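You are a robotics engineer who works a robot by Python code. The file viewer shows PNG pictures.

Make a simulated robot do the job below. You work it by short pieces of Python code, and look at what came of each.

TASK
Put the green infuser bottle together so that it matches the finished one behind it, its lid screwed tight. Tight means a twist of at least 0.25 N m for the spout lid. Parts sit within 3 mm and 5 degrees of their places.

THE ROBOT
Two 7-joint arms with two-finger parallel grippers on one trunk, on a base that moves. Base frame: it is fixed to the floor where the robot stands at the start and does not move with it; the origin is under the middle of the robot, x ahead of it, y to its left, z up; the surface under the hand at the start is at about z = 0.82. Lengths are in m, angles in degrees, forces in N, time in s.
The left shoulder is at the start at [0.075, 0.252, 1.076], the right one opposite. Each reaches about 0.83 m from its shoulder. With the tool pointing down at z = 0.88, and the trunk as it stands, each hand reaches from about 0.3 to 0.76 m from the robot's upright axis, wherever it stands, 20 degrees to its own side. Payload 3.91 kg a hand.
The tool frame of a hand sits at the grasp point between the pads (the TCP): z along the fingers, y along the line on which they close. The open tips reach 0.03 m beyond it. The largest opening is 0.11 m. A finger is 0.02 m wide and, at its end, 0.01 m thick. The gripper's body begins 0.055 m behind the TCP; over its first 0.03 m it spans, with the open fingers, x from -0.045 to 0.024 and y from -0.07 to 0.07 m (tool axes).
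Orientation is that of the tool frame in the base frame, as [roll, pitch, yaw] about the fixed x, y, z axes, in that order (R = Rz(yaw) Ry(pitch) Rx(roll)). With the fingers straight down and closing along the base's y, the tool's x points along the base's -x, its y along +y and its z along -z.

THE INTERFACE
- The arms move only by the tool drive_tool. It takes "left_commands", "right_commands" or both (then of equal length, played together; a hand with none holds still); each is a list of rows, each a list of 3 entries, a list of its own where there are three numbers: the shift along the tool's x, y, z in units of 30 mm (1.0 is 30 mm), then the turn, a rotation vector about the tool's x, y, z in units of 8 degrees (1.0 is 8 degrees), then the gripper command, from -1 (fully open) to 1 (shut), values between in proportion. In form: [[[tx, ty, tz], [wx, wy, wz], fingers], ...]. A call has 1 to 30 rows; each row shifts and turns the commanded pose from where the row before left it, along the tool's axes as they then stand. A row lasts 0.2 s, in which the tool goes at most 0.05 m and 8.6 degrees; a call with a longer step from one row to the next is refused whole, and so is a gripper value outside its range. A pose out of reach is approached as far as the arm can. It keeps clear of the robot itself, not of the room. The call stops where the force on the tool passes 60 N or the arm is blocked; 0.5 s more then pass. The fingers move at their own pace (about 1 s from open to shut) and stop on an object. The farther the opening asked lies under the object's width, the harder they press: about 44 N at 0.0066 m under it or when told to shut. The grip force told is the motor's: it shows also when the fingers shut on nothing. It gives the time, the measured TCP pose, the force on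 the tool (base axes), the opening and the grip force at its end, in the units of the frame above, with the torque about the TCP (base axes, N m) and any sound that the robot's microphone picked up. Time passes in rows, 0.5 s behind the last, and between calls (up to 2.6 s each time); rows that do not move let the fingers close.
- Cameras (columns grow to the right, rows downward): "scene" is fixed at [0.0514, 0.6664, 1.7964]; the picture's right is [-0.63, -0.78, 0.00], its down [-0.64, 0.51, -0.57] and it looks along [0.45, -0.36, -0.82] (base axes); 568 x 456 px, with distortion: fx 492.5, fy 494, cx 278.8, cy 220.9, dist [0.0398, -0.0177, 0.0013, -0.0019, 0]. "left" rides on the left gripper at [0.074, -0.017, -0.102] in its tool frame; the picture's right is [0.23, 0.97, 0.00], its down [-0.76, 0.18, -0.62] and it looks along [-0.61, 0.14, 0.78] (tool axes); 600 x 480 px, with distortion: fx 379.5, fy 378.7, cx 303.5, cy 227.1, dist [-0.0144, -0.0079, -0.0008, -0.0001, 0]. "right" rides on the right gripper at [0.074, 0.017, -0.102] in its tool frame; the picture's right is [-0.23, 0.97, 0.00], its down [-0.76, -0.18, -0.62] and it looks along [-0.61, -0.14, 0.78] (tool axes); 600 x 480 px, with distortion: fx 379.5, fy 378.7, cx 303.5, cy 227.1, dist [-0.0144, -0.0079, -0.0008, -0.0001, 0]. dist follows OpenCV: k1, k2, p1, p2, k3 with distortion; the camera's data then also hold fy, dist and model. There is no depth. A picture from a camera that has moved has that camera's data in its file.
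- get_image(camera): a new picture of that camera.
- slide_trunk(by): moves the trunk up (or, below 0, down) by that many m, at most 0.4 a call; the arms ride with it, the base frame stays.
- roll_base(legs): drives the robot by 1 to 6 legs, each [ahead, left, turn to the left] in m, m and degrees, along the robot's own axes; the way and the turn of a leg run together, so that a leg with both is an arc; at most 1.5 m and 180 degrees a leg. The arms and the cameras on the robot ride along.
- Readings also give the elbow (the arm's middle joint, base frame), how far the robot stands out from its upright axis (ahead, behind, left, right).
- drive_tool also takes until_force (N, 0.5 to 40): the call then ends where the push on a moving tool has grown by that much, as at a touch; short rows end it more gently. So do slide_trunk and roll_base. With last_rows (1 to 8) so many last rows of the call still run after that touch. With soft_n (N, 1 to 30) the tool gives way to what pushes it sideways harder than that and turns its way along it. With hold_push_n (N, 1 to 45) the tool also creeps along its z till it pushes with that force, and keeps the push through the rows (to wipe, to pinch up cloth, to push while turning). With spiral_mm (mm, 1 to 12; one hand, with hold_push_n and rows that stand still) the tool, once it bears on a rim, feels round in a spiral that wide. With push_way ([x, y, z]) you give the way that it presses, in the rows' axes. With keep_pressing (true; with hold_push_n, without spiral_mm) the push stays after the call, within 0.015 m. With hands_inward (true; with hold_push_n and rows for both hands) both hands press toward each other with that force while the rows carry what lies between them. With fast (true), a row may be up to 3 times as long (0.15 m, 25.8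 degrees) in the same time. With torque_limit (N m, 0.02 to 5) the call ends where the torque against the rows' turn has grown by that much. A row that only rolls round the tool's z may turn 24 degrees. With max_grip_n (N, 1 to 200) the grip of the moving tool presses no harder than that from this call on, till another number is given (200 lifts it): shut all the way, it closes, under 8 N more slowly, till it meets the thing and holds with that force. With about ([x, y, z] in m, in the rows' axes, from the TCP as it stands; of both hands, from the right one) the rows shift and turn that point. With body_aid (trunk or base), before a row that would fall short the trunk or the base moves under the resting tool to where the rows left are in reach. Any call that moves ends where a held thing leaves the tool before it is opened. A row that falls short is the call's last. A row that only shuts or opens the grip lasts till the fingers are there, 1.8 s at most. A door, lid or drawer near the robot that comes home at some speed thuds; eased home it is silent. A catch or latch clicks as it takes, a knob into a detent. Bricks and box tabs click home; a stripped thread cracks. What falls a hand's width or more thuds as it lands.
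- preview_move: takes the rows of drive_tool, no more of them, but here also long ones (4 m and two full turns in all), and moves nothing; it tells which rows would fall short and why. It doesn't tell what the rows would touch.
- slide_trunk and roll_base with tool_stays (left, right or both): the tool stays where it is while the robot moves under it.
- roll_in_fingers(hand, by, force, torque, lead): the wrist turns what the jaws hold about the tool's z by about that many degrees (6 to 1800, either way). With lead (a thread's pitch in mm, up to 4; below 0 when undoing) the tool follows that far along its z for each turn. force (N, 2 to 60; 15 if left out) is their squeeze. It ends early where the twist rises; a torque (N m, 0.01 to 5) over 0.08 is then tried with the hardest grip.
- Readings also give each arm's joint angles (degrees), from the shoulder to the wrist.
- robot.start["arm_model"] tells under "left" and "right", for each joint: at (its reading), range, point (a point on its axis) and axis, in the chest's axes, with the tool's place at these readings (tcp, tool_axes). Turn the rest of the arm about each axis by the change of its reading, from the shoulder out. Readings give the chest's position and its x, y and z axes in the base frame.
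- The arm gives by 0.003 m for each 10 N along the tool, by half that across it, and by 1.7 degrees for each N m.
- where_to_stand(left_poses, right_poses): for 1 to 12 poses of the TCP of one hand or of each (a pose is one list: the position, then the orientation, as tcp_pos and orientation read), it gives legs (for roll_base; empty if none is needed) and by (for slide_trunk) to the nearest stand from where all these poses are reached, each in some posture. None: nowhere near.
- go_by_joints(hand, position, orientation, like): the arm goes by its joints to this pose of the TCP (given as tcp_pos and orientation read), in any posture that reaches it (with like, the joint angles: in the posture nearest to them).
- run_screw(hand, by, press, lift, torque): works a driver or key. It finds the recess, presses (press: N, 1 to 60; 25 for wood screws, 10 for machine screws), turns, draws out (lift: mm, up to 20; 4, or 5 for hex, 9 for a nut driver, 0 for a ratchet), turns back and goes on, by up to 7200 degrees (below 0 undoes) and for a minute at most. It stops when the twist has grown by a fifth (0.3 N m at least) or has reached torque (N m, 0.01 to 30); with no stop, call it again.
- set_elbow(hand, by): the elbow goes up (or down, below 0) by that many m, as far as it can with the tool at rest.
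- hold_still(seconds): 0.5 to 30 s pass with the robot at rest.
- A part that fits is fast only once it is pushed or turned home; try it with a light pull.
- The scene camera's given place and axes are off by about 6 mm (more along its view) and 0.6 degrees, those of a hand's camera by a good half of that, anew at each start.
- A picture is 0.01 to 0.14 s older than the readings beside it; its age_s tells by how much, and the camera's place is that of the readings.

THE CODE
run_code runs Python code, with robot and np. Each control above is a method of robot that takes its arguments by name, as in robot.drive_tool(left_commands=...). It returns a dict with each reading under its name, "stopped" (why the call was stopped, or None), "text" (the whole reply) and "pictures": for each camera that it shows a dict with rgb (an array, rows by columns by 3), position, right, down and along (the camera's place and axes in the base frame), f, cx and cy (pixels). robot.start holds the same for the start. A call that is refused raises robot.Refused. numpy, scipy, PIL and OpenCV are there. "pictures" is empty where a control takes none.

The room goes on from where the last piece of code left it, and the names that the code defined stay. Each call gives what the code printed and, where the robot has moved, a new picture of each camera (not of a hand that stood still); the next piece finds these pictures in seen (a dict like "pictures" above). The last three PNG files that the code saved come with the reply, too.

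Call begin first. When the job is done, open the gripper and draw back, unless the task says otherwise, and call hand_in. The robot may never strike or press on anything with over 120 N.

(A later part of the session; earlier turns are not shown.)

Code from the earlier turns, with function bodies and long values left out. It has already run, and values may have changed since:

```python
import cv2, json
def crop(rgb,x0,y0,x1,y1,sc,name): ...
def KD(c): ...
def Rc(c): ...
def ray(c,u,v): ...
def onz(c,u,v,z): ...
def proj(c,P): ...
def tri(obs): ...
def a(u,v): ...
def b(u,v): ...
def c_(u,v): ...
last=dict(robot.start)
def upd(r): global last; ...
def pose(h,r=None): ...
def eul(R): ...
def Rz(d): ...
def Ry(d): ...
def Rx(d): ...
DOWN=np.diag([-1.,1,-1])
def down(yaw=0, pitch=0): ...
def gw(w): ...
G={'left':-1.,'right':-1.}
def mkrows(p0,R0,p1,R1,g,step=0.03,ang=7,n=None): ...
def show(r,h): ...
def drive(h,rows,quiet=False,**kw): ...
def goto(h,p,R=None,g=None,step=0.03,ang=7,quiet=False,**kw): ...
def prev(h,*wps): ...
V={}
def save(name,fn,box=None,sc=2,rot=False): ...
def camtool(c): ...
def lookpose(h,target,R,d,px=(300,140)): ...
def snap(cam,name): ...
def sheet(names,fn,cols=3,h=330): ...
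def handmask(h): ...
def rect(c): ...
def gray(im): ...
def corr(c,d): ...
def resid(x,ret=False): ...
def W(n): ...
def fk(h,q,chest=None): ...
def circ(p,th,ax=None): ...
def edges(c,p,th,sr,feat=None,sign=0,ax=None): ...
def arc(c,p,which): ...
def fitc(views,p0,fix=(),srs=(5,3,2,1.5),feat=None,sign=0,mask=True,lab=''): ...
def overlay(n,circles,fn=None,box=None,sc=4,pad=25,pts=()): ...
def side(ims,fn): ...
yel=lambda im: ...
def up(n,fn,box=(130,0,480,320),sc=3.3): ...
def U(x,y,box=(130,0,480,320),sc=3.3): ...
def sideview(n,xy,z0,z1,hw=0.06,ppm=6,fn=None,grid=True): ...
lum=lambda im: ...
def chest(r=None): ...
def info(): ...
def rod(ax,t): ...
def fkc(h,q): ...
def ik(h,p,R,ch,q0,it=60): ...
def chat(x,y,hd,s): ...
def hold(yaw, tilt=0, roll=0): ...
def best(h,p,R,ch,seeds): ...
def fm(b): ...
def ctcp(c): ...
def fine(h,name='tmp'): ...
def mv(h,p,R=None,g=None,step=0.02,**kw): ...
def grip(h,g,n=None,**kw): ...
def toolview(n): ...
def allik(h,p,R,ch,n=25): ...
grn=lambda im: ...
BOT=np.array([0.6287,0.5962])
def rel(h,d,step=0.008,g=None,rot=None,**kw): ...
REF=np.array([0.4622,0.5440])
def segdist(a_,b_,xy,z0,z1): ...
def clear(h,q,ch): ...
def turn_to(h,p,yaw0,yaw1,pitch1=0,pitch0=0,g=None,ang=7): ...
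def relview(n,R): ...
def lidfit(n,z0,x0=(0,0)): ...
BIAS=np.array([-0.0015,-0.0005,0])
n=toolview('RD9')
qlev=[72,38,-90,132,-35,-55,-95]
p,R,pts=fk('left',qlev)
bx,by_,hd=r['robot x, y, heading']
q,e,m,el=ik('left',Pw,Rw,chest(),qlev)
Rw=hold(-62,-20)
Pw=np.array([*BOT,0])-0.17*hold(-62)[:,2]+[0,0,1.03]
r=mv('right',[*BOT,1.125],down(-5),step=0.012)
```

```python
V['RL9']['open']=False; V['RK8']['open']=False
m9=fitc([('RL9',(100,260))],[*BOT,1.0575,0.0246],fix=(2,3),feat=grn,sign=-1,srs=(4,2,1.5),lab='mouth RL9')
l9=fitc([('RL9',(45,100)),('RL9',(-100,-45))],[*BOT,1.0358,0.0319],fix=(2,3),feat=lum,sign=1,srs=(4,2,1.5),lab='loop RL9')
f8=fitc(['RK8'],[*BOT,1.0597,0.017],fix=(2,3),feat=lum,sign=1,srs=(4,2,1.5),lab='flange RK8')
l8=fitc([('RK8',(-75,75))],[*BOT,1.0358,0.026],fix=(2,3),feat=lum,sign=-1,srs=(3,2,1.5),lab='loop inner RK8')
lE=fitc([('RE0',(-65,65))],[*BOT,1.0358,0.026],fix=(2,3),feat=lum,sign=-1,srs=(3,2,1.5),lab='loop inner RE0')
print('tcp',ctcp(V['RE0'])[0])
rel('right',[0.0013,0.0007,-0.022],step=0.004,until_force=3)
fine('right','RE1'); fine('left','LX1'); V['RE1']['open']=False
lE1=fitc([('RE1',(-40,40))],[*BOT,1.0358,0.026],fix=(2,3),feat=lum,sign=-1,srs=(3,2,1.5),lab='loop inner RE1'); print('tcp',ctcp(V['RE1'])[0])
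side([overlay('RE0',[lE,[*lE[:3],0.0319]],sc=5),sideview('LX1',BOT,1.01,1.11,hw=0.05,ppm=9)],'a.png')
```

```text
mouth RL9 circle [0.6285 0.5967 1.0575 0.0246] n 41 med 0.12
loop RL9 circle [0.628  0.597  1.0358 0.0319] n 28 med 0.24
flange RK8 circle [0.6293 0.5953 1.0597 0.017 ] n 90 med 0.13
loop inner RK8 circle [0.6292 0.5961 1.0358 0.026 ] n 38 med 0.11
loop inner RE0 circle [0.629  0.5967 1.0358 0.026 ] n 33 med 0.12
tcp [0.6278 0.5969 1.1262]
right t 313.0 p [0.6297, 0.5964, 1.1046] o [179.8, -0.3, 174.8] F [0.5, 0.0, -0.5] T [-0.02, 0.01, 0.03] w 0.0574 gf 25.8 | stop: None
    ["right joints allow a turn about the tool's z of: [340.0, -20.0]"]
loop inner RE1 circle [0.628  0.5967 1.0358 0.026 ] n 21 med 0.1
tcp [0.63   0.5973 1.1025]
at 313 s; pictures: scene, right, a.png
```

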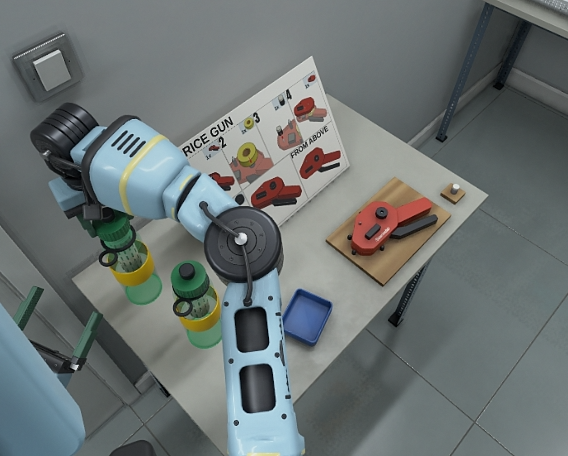

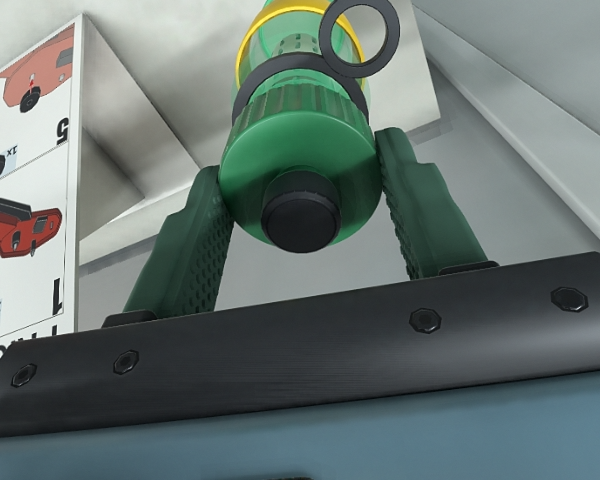

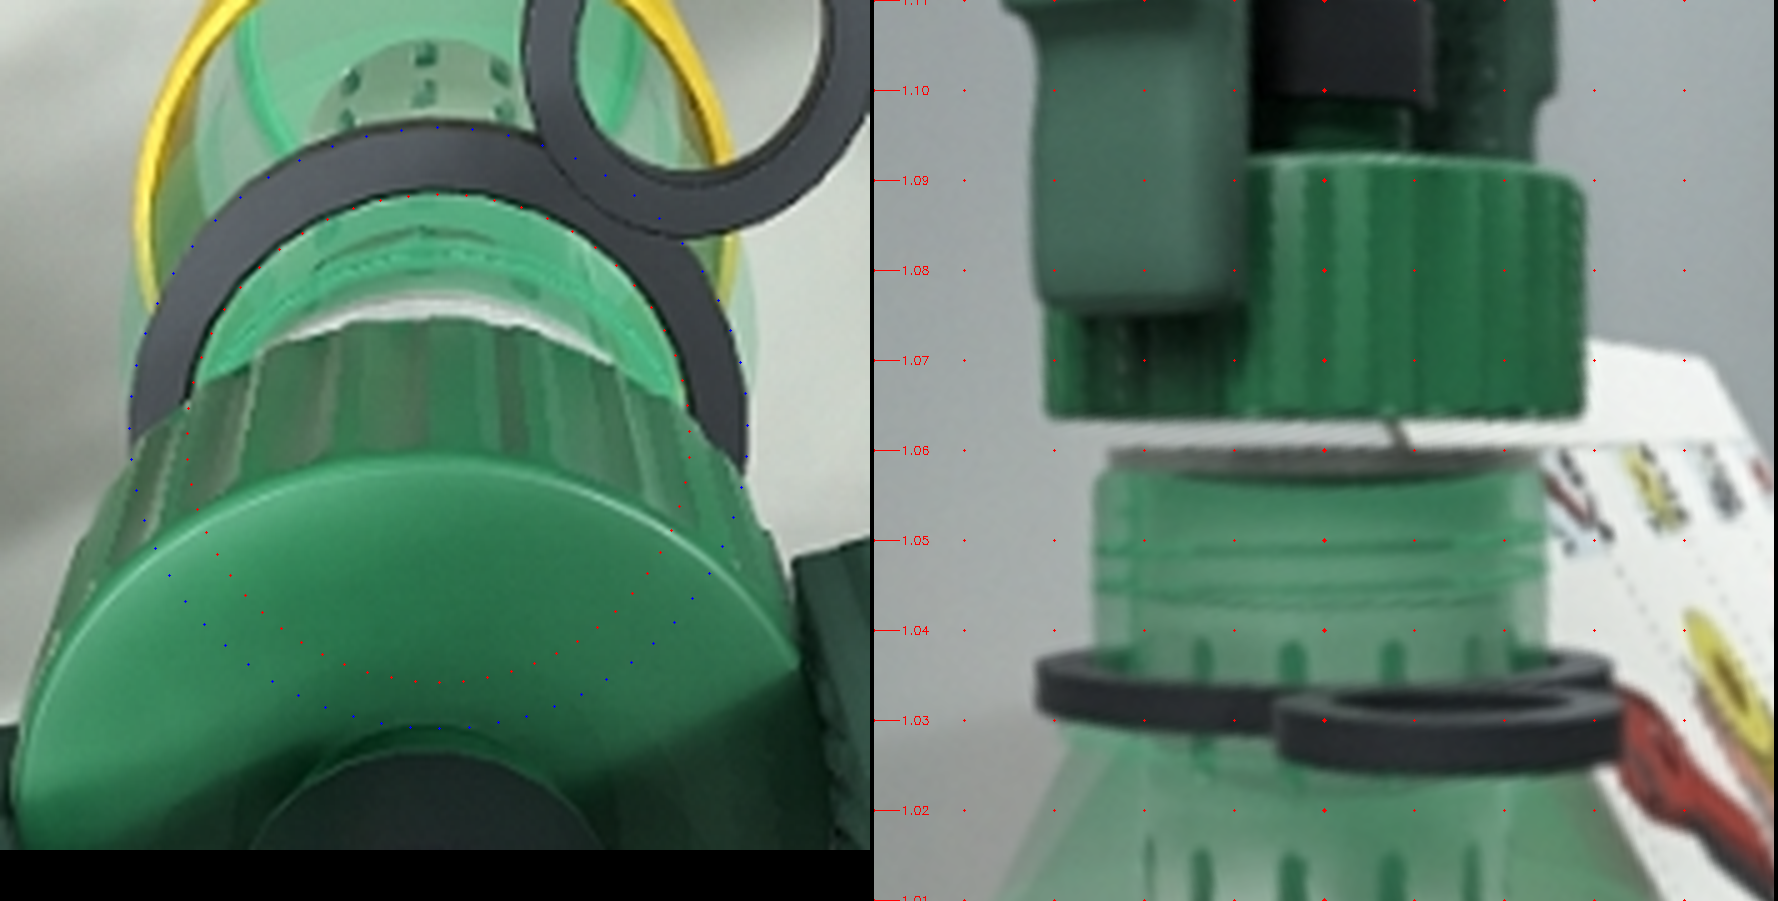

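```python
rel('right',[-0.0003,-0.0005,0])
r=rel('right',[0,0,-0.028],step=0.001,until_force=4)
print(fine('right','RE2')[0]); fine('left','LX2')
sideview('LX2',BOT,1.01,1.11,hw=0.05,ppm=9,fn='a.png');
```

```text
right t 313.5 p [0.6297, 0.5951, 1.104] o [179.8, -0.3, 174.8] F [0.1, -0.6, -0.1] T [0.01, -0.06, 0.02] w 0.0574 gf 26.0 | stop: None
    ["right joints allow a turn about the tool's z of: [340.0, -20.0]"]
right t 318.4 p [0.6288, 0.5949, 1.0861] o [179.8, -0.2, 174.8] F [0.3, 0.2, -0.2] T [-0.02, -0.06, -0.02] w 0.0574 gf 25.8 | stop: stopped in row 22 (right hand): the force on the tool changed by as much as was asked; the commanded pose now lies on the row's line, as far along as the tool got
    ["right joints allow a turn about the tool's z of: [340.0, -20.0]", "stopped in row 22 (right hand): the force on the tool changed by as much as was asked; the commanded pose now lies on the row's line, as far along as the tool got"]
[0.6291 0.5955 1.0853]
at 318 s; pictures: scene, right, a.png
```

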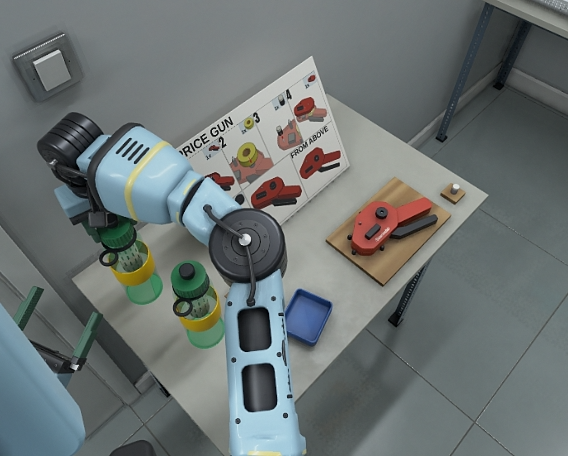

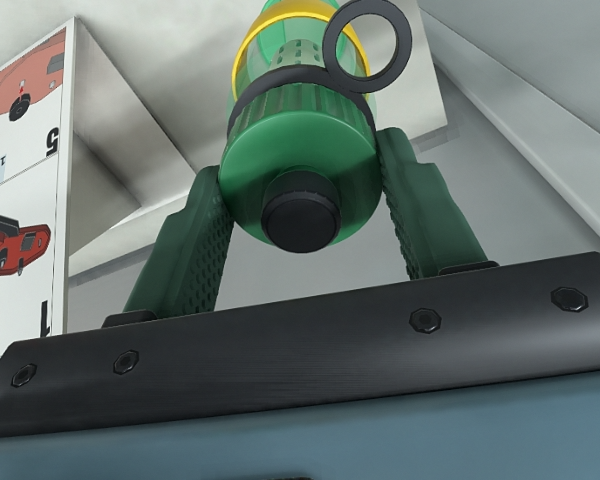

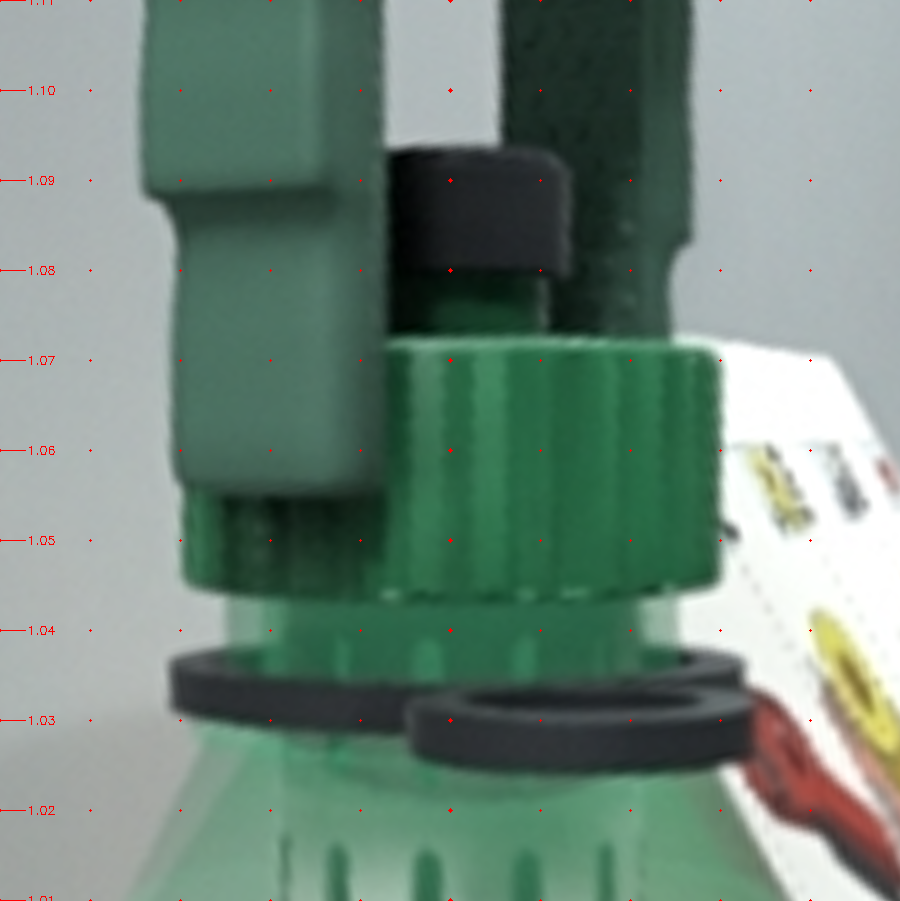

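```python
def twist(deg,step=8,**kw):
    n=int(np.ceil(abs(deg)/step)); return drive('right',[[[0,0,0],[0,0,deg/n/8],G['right']]]*n,**kw)
r=twist(60,5,hold_push_n=5,torque_limit=0.15); fine('left','LX3'); print(fine('right')[0])
if not r['stopped']:
    r=twist(90,6,hold_push_n=5,torque_limit=0.15); fine('left','LX4'); print(fine('right')[0])
side([sideview(n,BOT,0.98,1.10,hw=0.048,ppm=6) for n in('LX2','LX3','LX4') if n in V],'a.png')
```

```text
right t 321.2 p [0.6283, 0.5956, 1.0854] o [180.0, -0.1, 115.2] F [-0.4, -0.1, 4.7] T [0.02, 0.07, 0.04] w 0.0579 gf 26.3 | stop: None
    ["right joints allow a turn about the tool's z of: [270.0, -80.0]"]
[0.6287 0.5971 1.0857]
right t 324.6 p [0.6295, 0.5954, 1.0851] o [180.0, -0.2, 25.4] F [1.3, -0.2, 4.4] T [-0.17, -0.15, 0.0] w 0.0579 gf 25.5 | stop: None
    ["right joints allow a turn about the tool's z of: [180.0, -170.0]"]
[0.629  0.5971 1.0839]
at 325 s; pictures: scene, right, a.png
```

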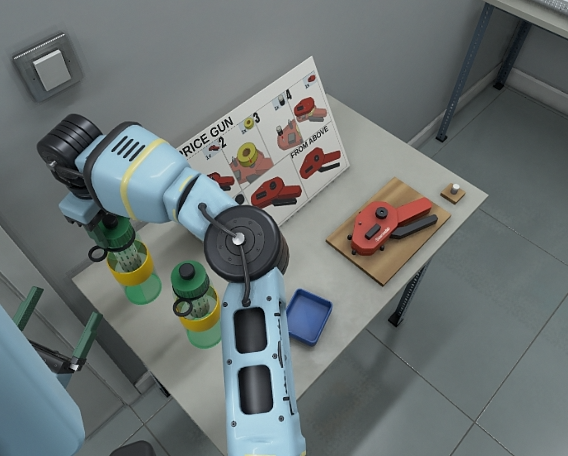

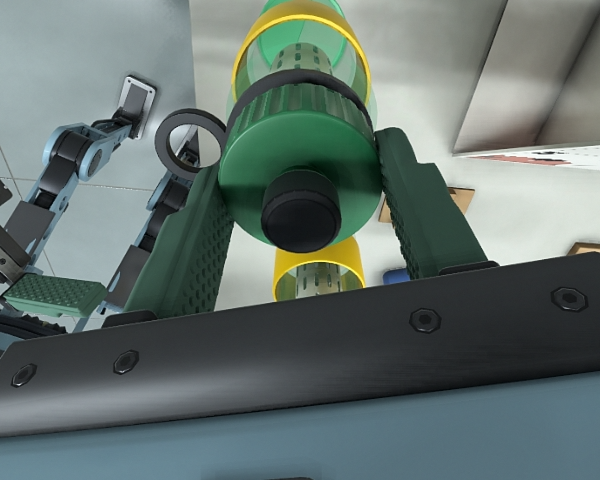

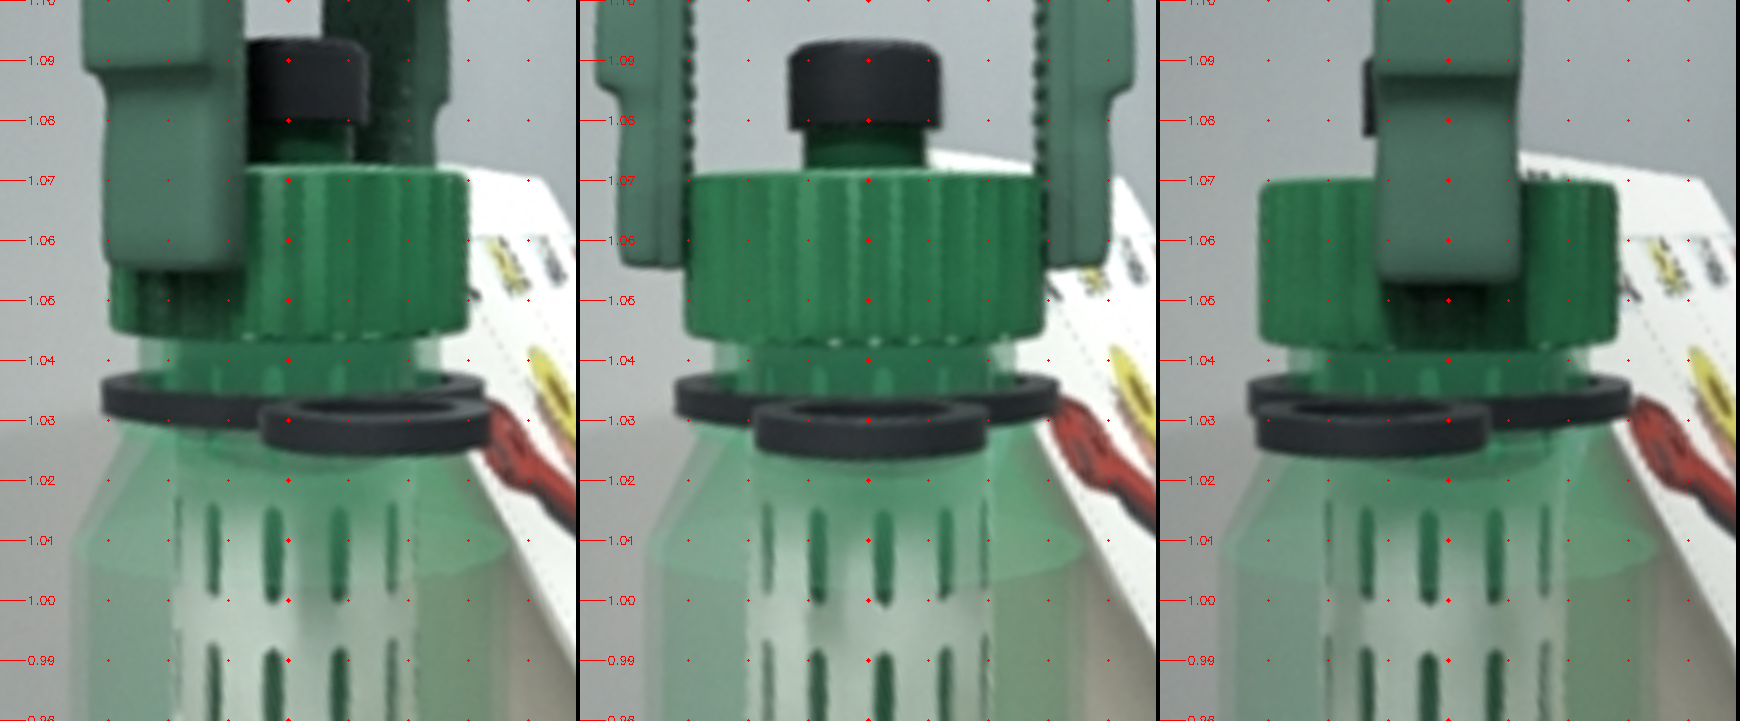

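```python
grip('right',gw(0.074))
twist(-152,20)
print(last['right_joint angles'])
Rh=hold(-58,10); Ph=np.array([*BOT,0.888])
prev('left',(Ph-0.11*Rh[:,2],Rh),(Ph,Rh))
mv('left',Ph-0.16*Rh[:,2]+[0,0,0.02],Rh,step=0.015,ang=4)
r=mv('left',Ph-0.09*Rh[:,2],Rh,step=0.012); print(r['left_elbow'],r['left_joint angles'])
fine('left','LH0')
bb=fitc([('LH0','near')],[*BOT,0.822,0.0385],fix=(2,3),feat=grn,sign=-1,srs=(8,4,1.5),lab='base')
side([overlay('LH0',[bb,[*BOT,0.915,0.04]],sc=3,pad=60),sideview('LH0',BOT,0.80,0.95,ppm=5)],'a.png')
```

```text
right t 326.0 p [0.6296, 0.5955, 1.0852] o [180.0, -0.2, 25.4] F [-0.2, -0.2, 0.0] T [0.02, 0.01, 0.02] w 0.0734 gf 0.2 | stop: None
    ["right joints allow a turn about the tool's z of: [190.0, -170.0]"]
right t 328.1 p [0.6289, 0.5957, 1.0818] o [179.8, 0.1, 177.3] F [0.1, 0.8, 0.0] T [0.02, -0.04, -0.01] w 0.0734 gf 0.0 | stop: None
    ["right joints allow a turn about the tool's z of: [330.0, -20.0]"]
[125.8, 19.7, -92.8, 64.7, -80.0, 96.0, -151.9]
4 every row is in reach
left t 330.0 p [0.5449, 0.7286, 0.9363] o [-180.0, -80.1, -58.1] F [0.4, -0.5, -0.5] T [0.01, 0.02, -0.02] w 0.11 gf 0.0 | stop: None
    ["left joints allow a turn about the tool's z of: [140.0, -170.0]"]
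left t 331.8 p [0.5827, 0.6701, 0.9038] o [179.7, -80.2, -57.8] F [-0.1, 0.0, -0.9] T [0.03, -0.01, -0.02] w 0.11 gf 0.1 | stop: None
    ["left joints allow a turn about the tool's z of: [140.0, -160.0]"]
[0.4955, 1.138, 0.9516] [70.6, 17.4, -79.8, 98.0, -24.0, -39.6, -103.9]
base circle [0.6309 0.5953 0.822  0.0385] n 36 med 0.25
at 332 s; pictures: scene, right, left, a.png
```

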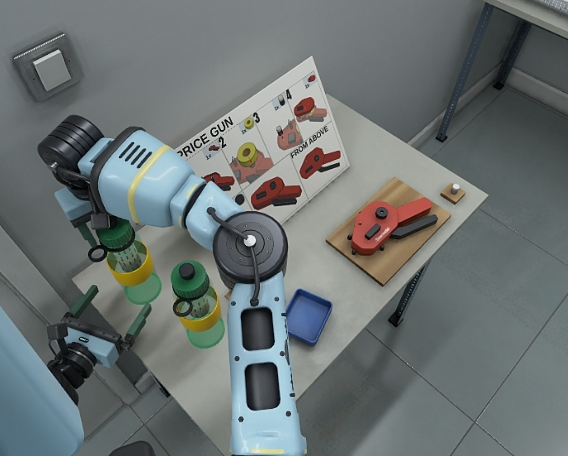

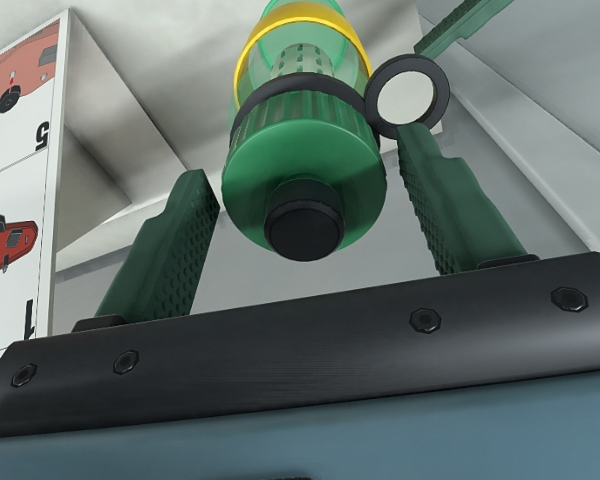

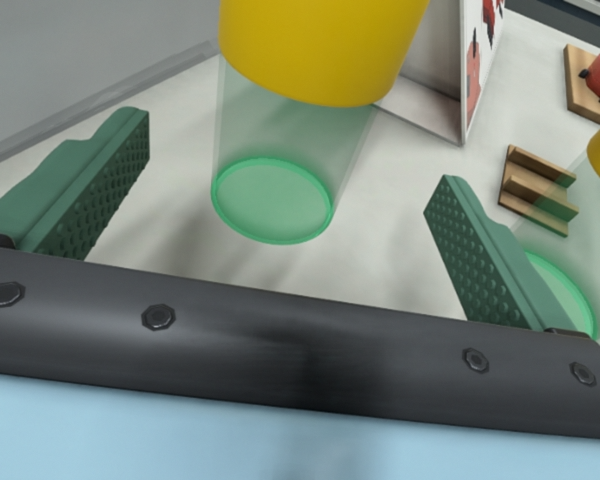

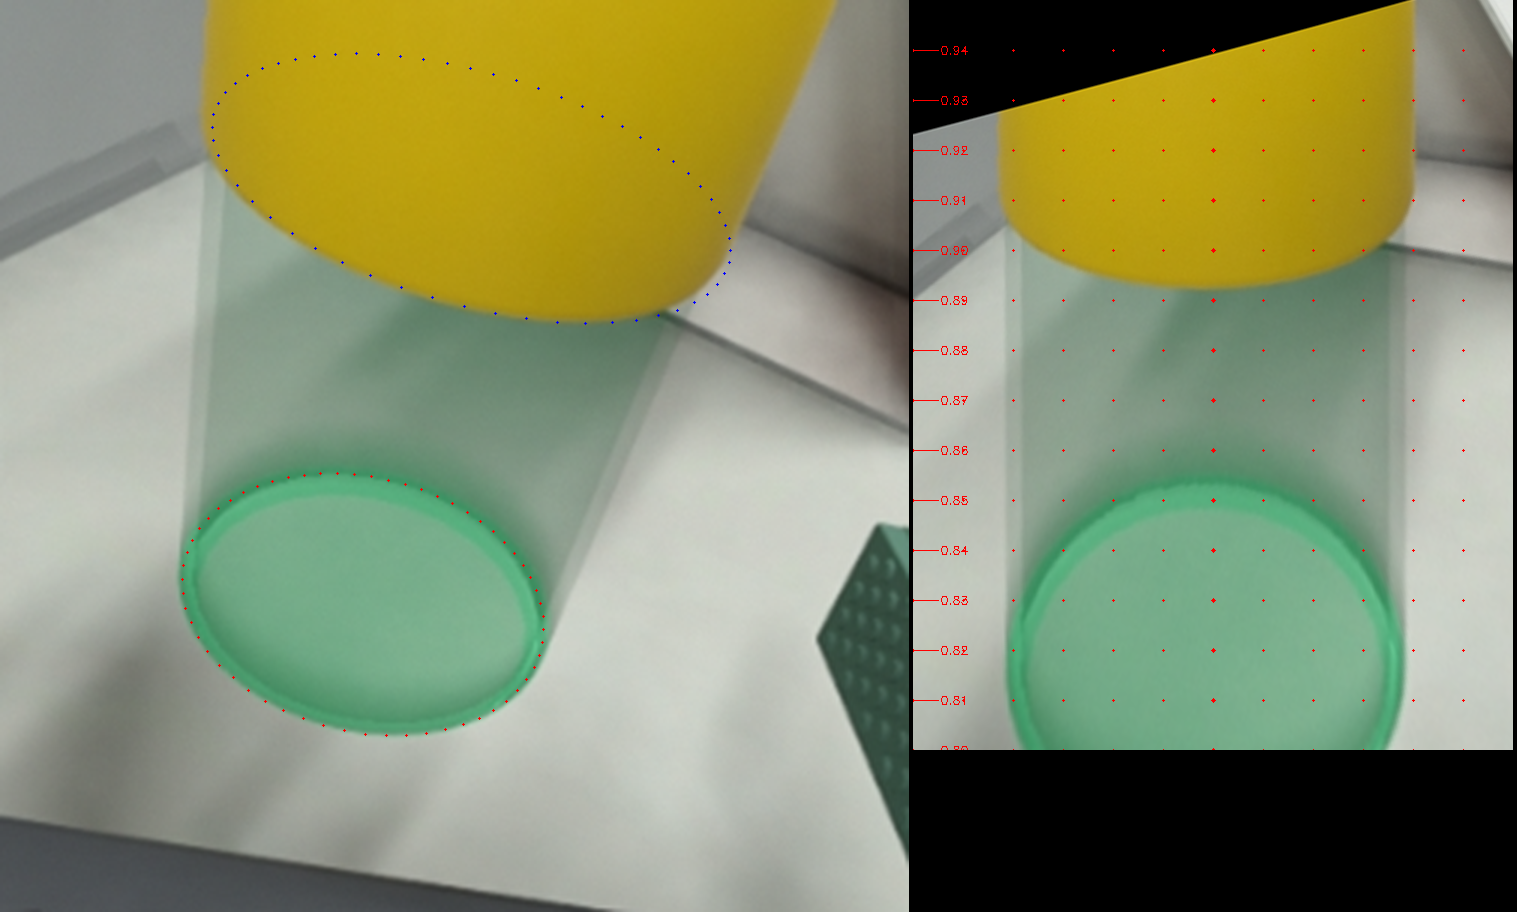

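```python
Ph=np.array([0.6300,0.5962,0.888])
r=mv('left',Ph,Rh,step=0.006,until_force=4); print(r['left_elbow'])
fine('left','LH1')
grip('left',gw(0.088))
r=grip('left',1,30); fine('left','LH2')
fine('right','RE3')
def lidtop(n,z0=-0.0125):
    n=toolview(n)
    return n,fitc([(n,(-75,75)),(n,(100,135)),(n,(225,260))],[-0.001,-0.0005,z0,0.029],fix=(3,),srs=(8,4,1.5),lab='lid top')
n,t=lidtop('RE3'); print(t[:3]-BIAS)
side([V['LH1']['rgb'],V['LH2']['rgb'],overlay(n,[t],sc=2.4)],'a.png')
```

```text
left t 335.9 p [0.6286, 0.598, 0.8881] o [179.1, -79.8, -57.2] F [0.2, 0.0, 0.2] T [-0.01, 0.01, 0.0] w 0.11 gf 0.1 | stop: None
    ["left joints allow a turn about the tool's z of: [140.0, -130.0]"]
[0.487, 1.0607, 0.961]
left t 336.8 p [0.6286, 0.5981, 0.8882] o [179.1, -79.8, -57.2] F [-0.1, 0.0, -0.2] T [0.01, 0.01, 0.03] w 0.0878 gf 0.2 | stop: None
    ["left joints allow a turn about the tool's z of: [140.0, -130.0]"]
left t 338.0 p [0.6285, 0.598, 0.8881] o [179.5, -79.6, -57.4] F [-0.5, -0.7, 0.2] T [-0.04, 0.02, 0.01] w 0.0759 gf 26.6 | stop: None
    ["left joints allow a turn about the tool's z of: [140.0, -130.0]"]
lid top circle [ 0.0013 -0.0004 -0.0122  0.029 ] n 48 med 0.19
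[ 0.0028  0.0001 -0.0122]
at 338 s; pictures: scene, left, a.png
```

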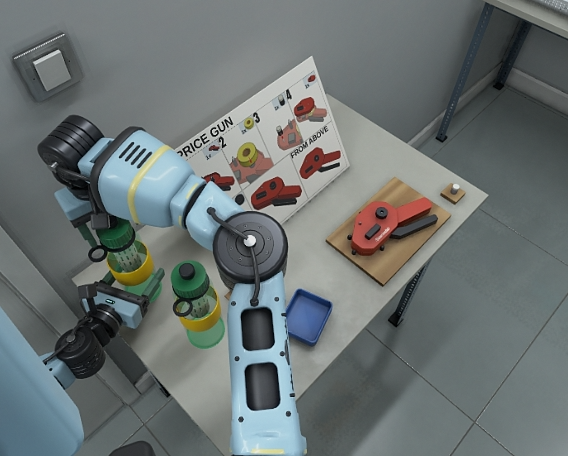

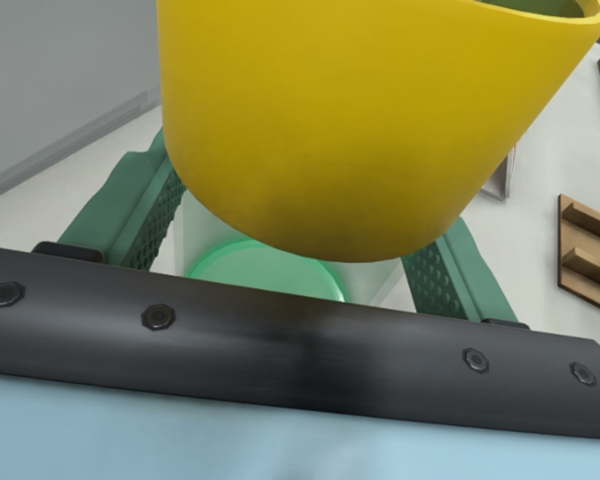

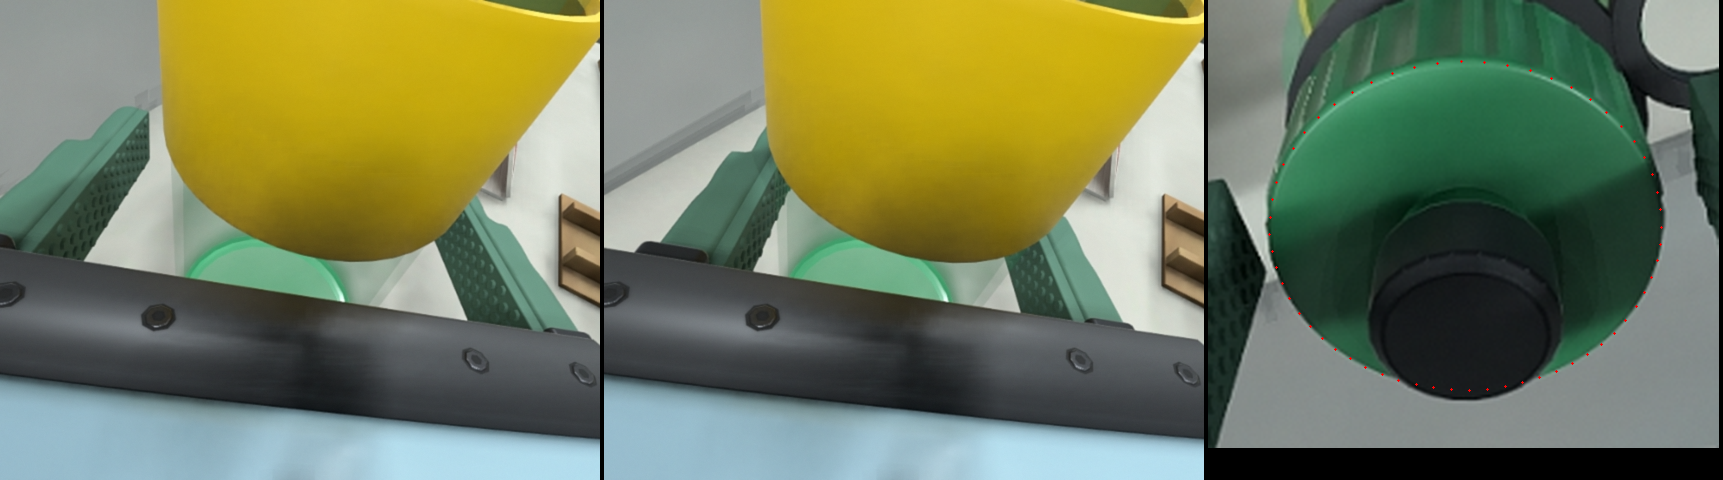

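```python
rel('right',[0.0025,0,0.001])
fine('right','RE4'); n,t=lidtop('RE4'); print(t[:3]-BIAS)
r=grip('right',1,15); show(r,'left')
for k in range(3):
    r=twist(100,7,hold_push_n=4,torque_limit=0.18); print('   left F,T',r['left_contact_force'],r['left_torque'],'z',fine('right')[0])
    if r['stopped']: break
fine('left','LH3')
```

```text
right t 338.6 p [0.6314, 0.5951, 1.0826] o [179.9, -0.1, 177.1] F [0.7, 0.2, 0.6] T [-0.01, 0.0, -0.01] w 0.0734 gf 0.1 | stop: None
    ["right joints allow a turn about the tool's z of: [330.0, -20.0]"]
lid top circle [-0.0016 -0.0002 -0.0133  0.029 ] n 52 med 0.27
[-0.0001  0.0003 -0.0133]
right t 340.6 p [0.6309, 0.5949, 1.0828] o [179.7, 0.1, 177.1] F [1.1, 1.6, 2.8] T [0.04, -0.01, -0.05] w 0.0575 gf 12.3 | stop: None
    ["right joints allow a turn about the tool's z of: [330.0, -20.0]"]
left t 340.6 p [0.6283, 0.5978, 0.8882] o [-179.6, -79.7, -58.5] F [-0.6, -0.5, -0.6] T [0.05, -0.08, -0.01] w 0.076 gf 26.5 | stop: None
    ["right joints allow a turn about the tool's z of: [330.0, -20.0]"]
right t 344.2 p [0.6308, 0.5958, 1.082] o [-179.9, -0.2, 76.7] F [-1.8, -1.9, 2.7] T [-0.04, -0.06, -0.05] w 0.0575 gf 12.1 | stop: None
    ["right joints allow a turn about the tool's z of: [230.0, -120.0]"]
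   left F,T [2.3, -0.2, 0.0] [-0.21, 0.22, -0.01] z [0.63   0.597  1.0832]
right t 347.6 p [0.6292, 0.5955, 1.0821] o [-179.9, 0.1, -22.9] F [-2.4, 0.5, 5.1] T [-0.18, 0.11, 0.05] w 0.0575 gf 11.6 | stop: None
    ["right joints allow a turn about the tool's z of: [130.0, -220.0]"]
   left F,T [3.3, -1.3, 2.2] [0.16, 0.3, -0.05] z [0.6296 0.5964 1.0817]
right t 351.0 p [0.6306, 0.5962, 1.0809] o [179.6, 0.3, -123.1] F [-1.4, 1.5, 4.7] T [-0.06, 0.08, 0.02] w 0.0575 gf 12.5 | stop: None
    ["right joints allow a turn about the tool's z of: [30.0, -320.0]"]
   left F,T [2.8, -1.8, 0.6] [0.2, 0.09, -0.03] z [0.6322 0.5984 1.0793]
at 351 s; pictures: scene, right
```

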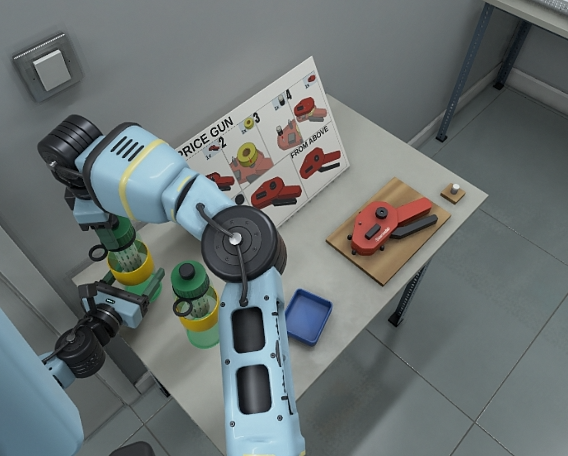

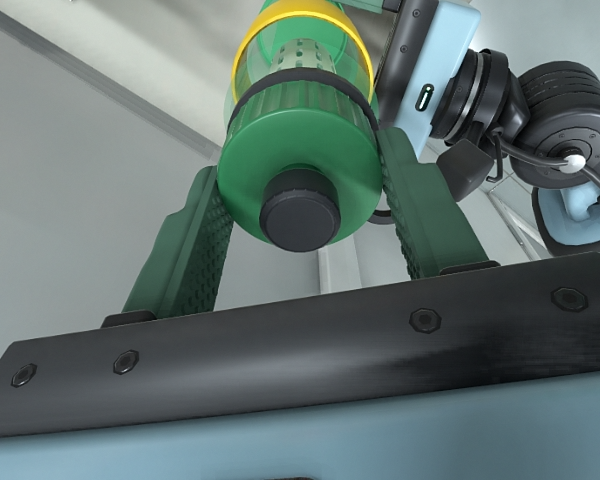

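```python
def regrip(back,n=15):
    grip('right',gw(0.074))
    twist(-back,20)
    for i in range(2):
        fine('right','RE5'); nn,t=lidtop('RE5'); d=t[:3]-BIAS-[0,0,-0.0135]
        yaw=eul(pose('right')[1]@DOWN)[2]; print('offset',d,'yaw',yaw,'lid top z',ctcp(V['RE5'])[0][2]+t[2])
        if np.abs(d).max()<0.0007 or np.abs(d).max()>0.006: break
        rel('right',Rz(yaw)@d,quiet=True)
    return grip('right',1,n)
regrip(300)
for k in range(3):
    r=twist(100,6,hold_push_n=4,torque_limit=0.18); print('   left F,T',r['left_contact_force'],r['left_torque'],'z',fine('right')[0])
    if r['stopped']: break
```

```text
right t 352.4 p [0.6314, 0.5954, 1.0803] o [179.8, 0.2, -123.0] F [0.0, -0.2, -0.3] T [0.02, 0.01, -0.01] w 0.0738 gf 0.2 | stop: None
    ["right joints allow a turn about the tool's z of: [30.0, -320.0]"]
right t 355.9 p [0.6318, 0.5961, 1.0799] o [179.9, 0.0, 177.0] F [0.6, 0.1, -0.7] T [-0.01, -0.05, -0.01] w 0.0738 gf 0.1 | stop: None
    ["right joints allow a turn about the tool's z of: [330.0, -20.0]"]
lid top circle [-0.002  -0.0008 -0.0121  0.029 ] n 52 med 0.22
offset [-0.0005 -0.0003  0.0014] yaw -3.0580374906006544 lid top z 1.0669401061617148
lid top circle [-0.0016 -0.0002 -0.0136  0.029 ] n 53 med 0.27
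offset [-0.0001  0.0003 -0.0001] yaw -3.129049718352163 lid top z 1.0658474839132812
right t 358.4 p [0.631, 0.5973, 1.0804] o [179.9, 0.0, 176.8] F [0.0, 0.5, 0.4] T [0.0, 0.02, 0.02] w 0.0584 gf 12.6 | stop: None
    ["right joints allow a turn about the tool's z of: [330.0, -20.0]"]
right t 362.3 p [0.6292, 0.5957, 1.0804] o [-179.7, 0.1, 76.8] F [-2.4, -1.0, 4.4] T [0.0, 0.12, 0.05] w 0.0584 gf 12.2 | stop: None
    ["right joints allow a turn about the tool's z of: [220.0, -120.0]"]
   left F,T [1.8, 1.1, -0.2] [-0.12, 0.16, -0.05] z [0.6305 0.5968 1.0803]
right t 366.2 p [0.6301, 0.5959, 1.0783] o [180.0, 0.5, -23.1] F [-3.4, 1.3, 2.6] T [0.03, 0.0, 0.04] w 0.0584 gf 12.4 | stop: None
    ["right joints allow a turn about the tool's z of: [120.0, -220.0]"]
   left F,T [3.0, -0.3, 0.4] [0.09, 0.37, -0.01] z [0.6302 0.5971 1.0791]
right t 370.0 p [0.6309, 0.5972, 1.078] o [179.8, 0.1, -122.9] F [-0.7, 0.7, 4.1] T [-0.03, -0.02, 0.16] w 0.0584 gf 12.1 | stop: None
    ["right joints allow a turn about the tool's z of: [20.0, -320.0]"]
   left F,T [1.2, 0.7, -0.6] [0.09, 0.1, -0.08] z [0.6314 0.5975 1.0785]
at 370 s; pictures: scene
```

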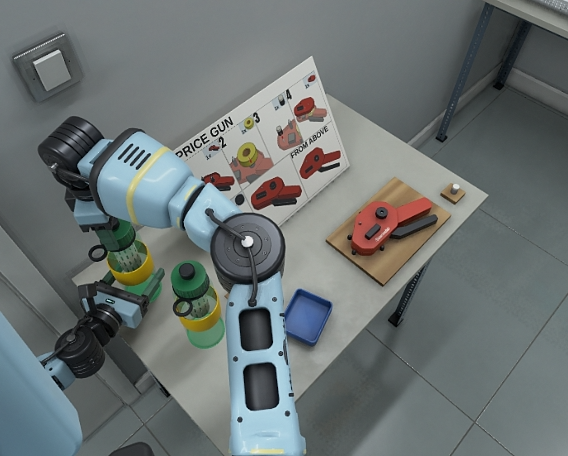

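```python
regrip(280,22)
def meanT(n=4):
    T_=[];TL=[]
    for i in range(n):
        r=upd(robot.hold_still(seconds=0.5)); T_.append(r['right_torque']); TL.append(r['left_torque'])
    return np.mean(T_,0),np.mean(TL,0)
T0=meanT(); print('zero',T0)
tot=0
for k in range(8):
    r=twist(10,2,hold_push_n=3,torque_limit=0.36 if k==0 else 0.15,quiet=True); tot+=10
    Tm=meanT(2); print(tot,r['right_orientation'],r['right_torque'],r['left_torque'],'held',Tm,r['stopped'],[l for l in r['text'].split('\n') if 'sound' in l or 'hear' in l])
    if r['stopped'] or max(r['right_torque'][2],Tm[0][2])>0.33: break
```

```text
right t 371.4 p [0.6332, 0.5951, 1.0778] o [179.8, 0.1, -122.8] F [0.5, 0.5, 0.3] T [0.01, -0.03, 0.01] w 0.0743 gf 0.0 | stop: None
    ["right joints allow a turn about the tool's z of: [20.0, -320.0]"]
right t 374.7 p [0.6311, 0.595, 1.076] o [179.9, -0.1, 157.3] F [-0.4, 0.4, -0.3] T [-0.01, 0.01, 0.04] w 0.0743 gf 0.0 | stop: None
    ["right joints allow a turn about the tool's z of: [300.0, -40.0]"]
lid top circle [-0.0018 -0.0006 -0.0129  0.029 ] n 51 med 0.27
offset [-0.0003 -0.0001  0.0006] yaw -22.641257257997417 lid top z 1.0634762912643116
right t 376.0 p [0.6312, 0.5951, 1.0759] o [179.9, 0.0, 157.0] F [-0.2, 0.1, 0.8] T [-0.02, 0.0, -0.02] w 0.0578 gf 21.6 | stop: None
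    ["right joints allow a turn about the tool's z of: [300.0, -40.0]"]
zero (array([ 0.0175, -0.005 ,  0.0075]), array([-0.0525, -0.045 ,  0.    ]))
10 [179.9, 0.0, 152.5] [0.03, 0.05, -0.11] [-0.01, -0.03, 0.09] held (array([ 0.045, -0.01 , -0.125]), array([0.04, 0.01, 0.07])) stopped in row 3 (right hand): the torque grew by the amount asked; the commanded pose is now the measured one []
at 380 s; pictures: scene, right
```

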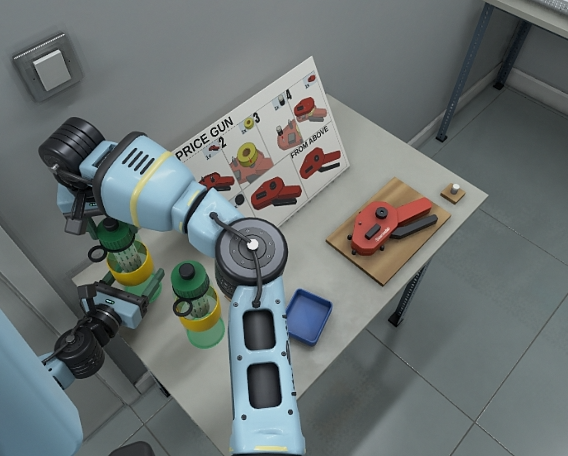

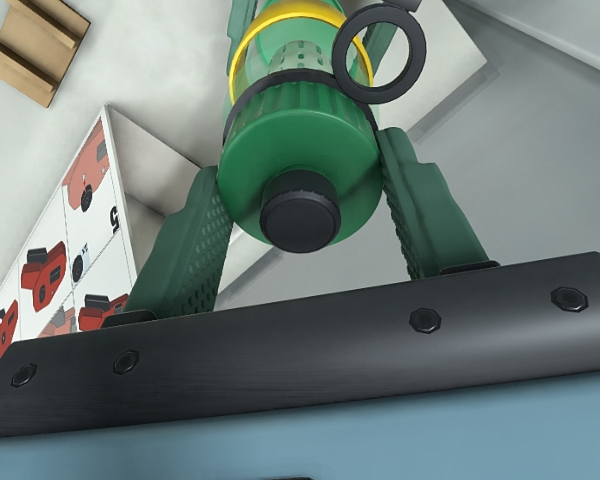

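```python
for k in range(14):
    r=drive('right',[[[0,0,0],[0,0,0.5/8],G['right']]]+[[[0,0,0],[0,0,0],G['right']]]*3,quiet=True)
    Tm=meanT(2); print(k,r['right_orientation'][2],'R',r['right_torque'],Tm[0],'L',Tm[1],'F',r['right_contact_force'],r['stopped'],[l for l in r['text'].split('\n') if 'sound' in l or 'hear' in l])
    if r['stopped'] or min(r['right_torque'][2],Tm[0][2])>0.38 or max(r['right_torque'][2],Tm[0][2])>0.48: break
print(last['text'])
```

```text
0 152.5 R [-0.03, -0.03, -0.04] [-0.02  0.01 -0.07] L [0.04 0.01 0.05] F [0.0, -0.1, -0.9] None []
1 152.2 R [0.01, 0.02, 0.1] [0.01  0.01  0.125] L [ 0.01   0.015 -0.105] F [-0.5, -0.2, 0.0] None []
2 151.7 R [-0.03, 0.03, 0.3] [-0.005 -0.02   0.31 ] L [ 0.04   0.025 -0.275] F [0.4, -0.5, -0.6] None []
3 151.2 R [0.06, 0.11, 0.37] [0.02  0.065 0.325] L [ 0.05  0.07 -0.33] F [-0.9, 1.1, 0.5] None []
4 150.8 R [-0.07, 0.02, 0.36] [-0.08   0.03   0.355] L [-0.01   0.075 -0.35 ] F [-1.4, -0.1, -0.5] None []
5 150.6 R [0.0, -0.01, 0.4] [ 0.    -0.005  0.39 ] L [-0.025  0.05  -0.385] F [-0.2, -1.0, -0.1] None []
time_s: 391.8
left_tcp_pos: [0.628, 0.5981, 0.8875]
left_orientation: [179.0, -79.8, -58.4]
left_contact_force: [0.4, -0.3, 0.6]
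left_mean force: [0.92, 0.3, 0.6]
left_torque: [-0.04, 0.08, -0.38]
left_width: 0.076
left_grasp_force: 26.2
left_joint angles: [74.2, 4.8, -78.0, 73.6, -25.4, -27.0, -100.5]
left_elbow: [0.488, 1.0638, 0.9606]
right_tcp_pos: [0.631, 0.5955, 1.0759]
right_orientation: [-180.0, 0.0, 150.3]
right_contact_force: [-1.5, 0.0, -0.7]
right_mean force: [-0.14, -0.17, 0.07]
right_torque: [0.01, -0.02, 0.38]
right_width: 0.0578
right_grasp_force: 21.3
right_joint angles: [121.0, 19.2, -85.5, 64.0, -86.5, 99.4, -125.1]
right_elbow: [0.3443, 0.4925, 1.2148]
trunk travel left (down, up): [-0.43, 0.084]
robot x, y, heading: [0.1044, 0.9325, -19.6]
stands out: [0.662, 0.28, 0.321, 0.404]
chest position: [0.139, 0.9219, 1.1775]
chest axes: [[0.8629, -0.3124, -0.3973], [0.3404, 0.9403, 0.0], [0.3735, -0.1352, 0.9177]]
at 392 s; pictures: scene
```

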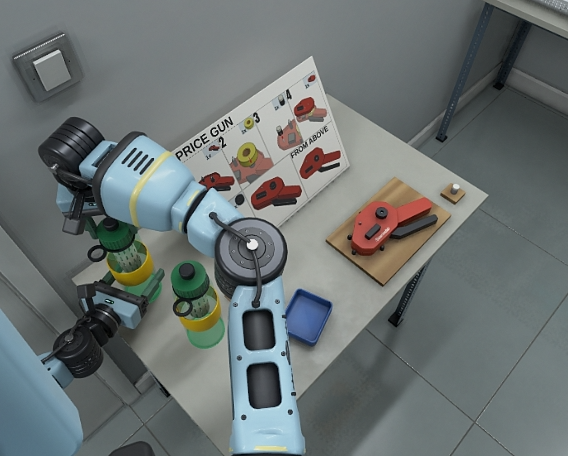

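```python
for k in range(3):
    r=drive('right',[[[0,0,0],[0,0,0.5/8],G['right']]]+[[[0,0,0],[0,0,0],G['right']]]*3,quiet=True)
    Tm=meanT(3); print(k,r['right_orientation'][2],'R',r['right_torque'],Tm[0],'L',Tm[1],r['stopped'],[l for l in r['text'].split('\n') if 'sound' in l or 'hear' in l])
    if r['stopped'] or Tm[0][2]>0.425: break
r=drive('right',[[[0,0,0],[0,0,-0.8/8],G['right']]]+[[[0,0,0],[0,0,0],G['right']]]*3)
grip('right',gw(0.074))
grip('left',gw(0.088)); grip('left',-1)
mv('left',Ph-0.11*Rh[:,2],Rh,step=0.008)
Rw=hold(-62,-20); Pw=np.array([*BOT,0])-0.17*hold(-62)[:,2]+[0,0,1.03]
mv('left',Ph-0.16*Rh[:,2]+[0,0,0.02],Rh,step=0.015)
r=mv('left',Pw,Rw,step=0.015,ang=4); print(r['left_elbow'])
fine('left','LF0'); fine('right','RF0'); V['RF0']['open']=False
n,t=lidtop('RF0'); B2=(ctcp(V['RF0'])[0]+Rz(eul(pose('right')[1]@DOWN)[2])@(t[:3]-BIAS)); print(B2)
side([sideview('LF0',B2[:2],0.93,1.10,ppm=6),sideview('LD0',REF,0.93,1.10,ppm=6)],'a.png')
```

```text
0 150.0 R [0.04, 0.0, 0.43] [ 0.01   -0.02    0.3833] L [ 0.0133  0.0133 -0.4133] None []
1 149.6 R [0.02, -0.03, 0.45] [0.0167 0.0233 0.4367] L [ 0.0033  0.0233 -0.4267] None []
right t 397.5 p [0.6309, 0.5963, 1.0769] o [179.9, 0.0, 149.8] F [-0.3, 0.9, 2.6] T [-0.01, 0.0, 0.18] w 0.0578 gf 21.3 | stop: None
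    ["right joints allow a turn about the tool's z of: [300.0, -40.0]"]
right t 398.5 p [0.6306, 0.5966, 1.0766] o [179.9, 0.0, 149.4] F [-0.2, -0.3, 0.3] T [0.02, 0.01, 0.01] w 0.0739 gf 0.2 | stop: None
    ["right joints allow a turn about the tool's z of: [300.0, -40.0]"]
left t 399.5 p [0.6282, 0.5979, 0.8875] o [179.5, -79.9, -58.2] F [0.2, 0.7, -1.1] T [0.01, 0.02, 0.0] w 0.0881 gf 0.1 | stop: None
    ["left joints allow a turn about the tool's z of: [140.0, -140.0]"]
left t 400.5 p [0.6282, 0.5979, 0.8876] o [179.5, -79.8, -58.1] F [-0.2, 0.0, 0.0] T [0.02, 0.02, -0.02] w 0.1098 gf 0.1 | stop: None
    ["left joints allow a turn about the tool's z of: [140.0, -140.0]"]
left t 403.8 p [0.573, 0.6879, 0.9056] o [179.6, -79.7, -57.7] F [0.0, 0.5, -0.1] T [0.0, 0.01, -0.03] w 0.1098 gf 0.1 | stop: None
    ["left joints allow a turn about the tool's z of: [140.0, -160.0]"]
left t 405.1 p [0.5463, 0.7278, 0.9359] o [179.8, -79.9, -57.5] F [0.7, 0.4, 0.0] T [0.0, 0.04, 0.02] w 0.1098 gf 0.0 | stop: None
    ["left joints allow a turn about the tool's z of: [130.0, -170.0]"]
left t 407.2 p [0.5485, 0.7472, 1.0297] o [-0.8, -69.6, 118.5] F [0.2, 0.6, 0.3] T [-0.01, -0.06, 0.0] w 0.1098 gf 0.0 | stop: None
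    ["left joints allow a turn about the tool's z of: [140.0, -320.0]"]
[0.4473, 1.2074, 0.9122]
lid top circle [-0.0019 -0.0014 -0.0122  0.029 ] n 50 med 0.23
[0.6307 0.5959 1.0628]
at 407 s; pictures: scene, right, left, a.png
```

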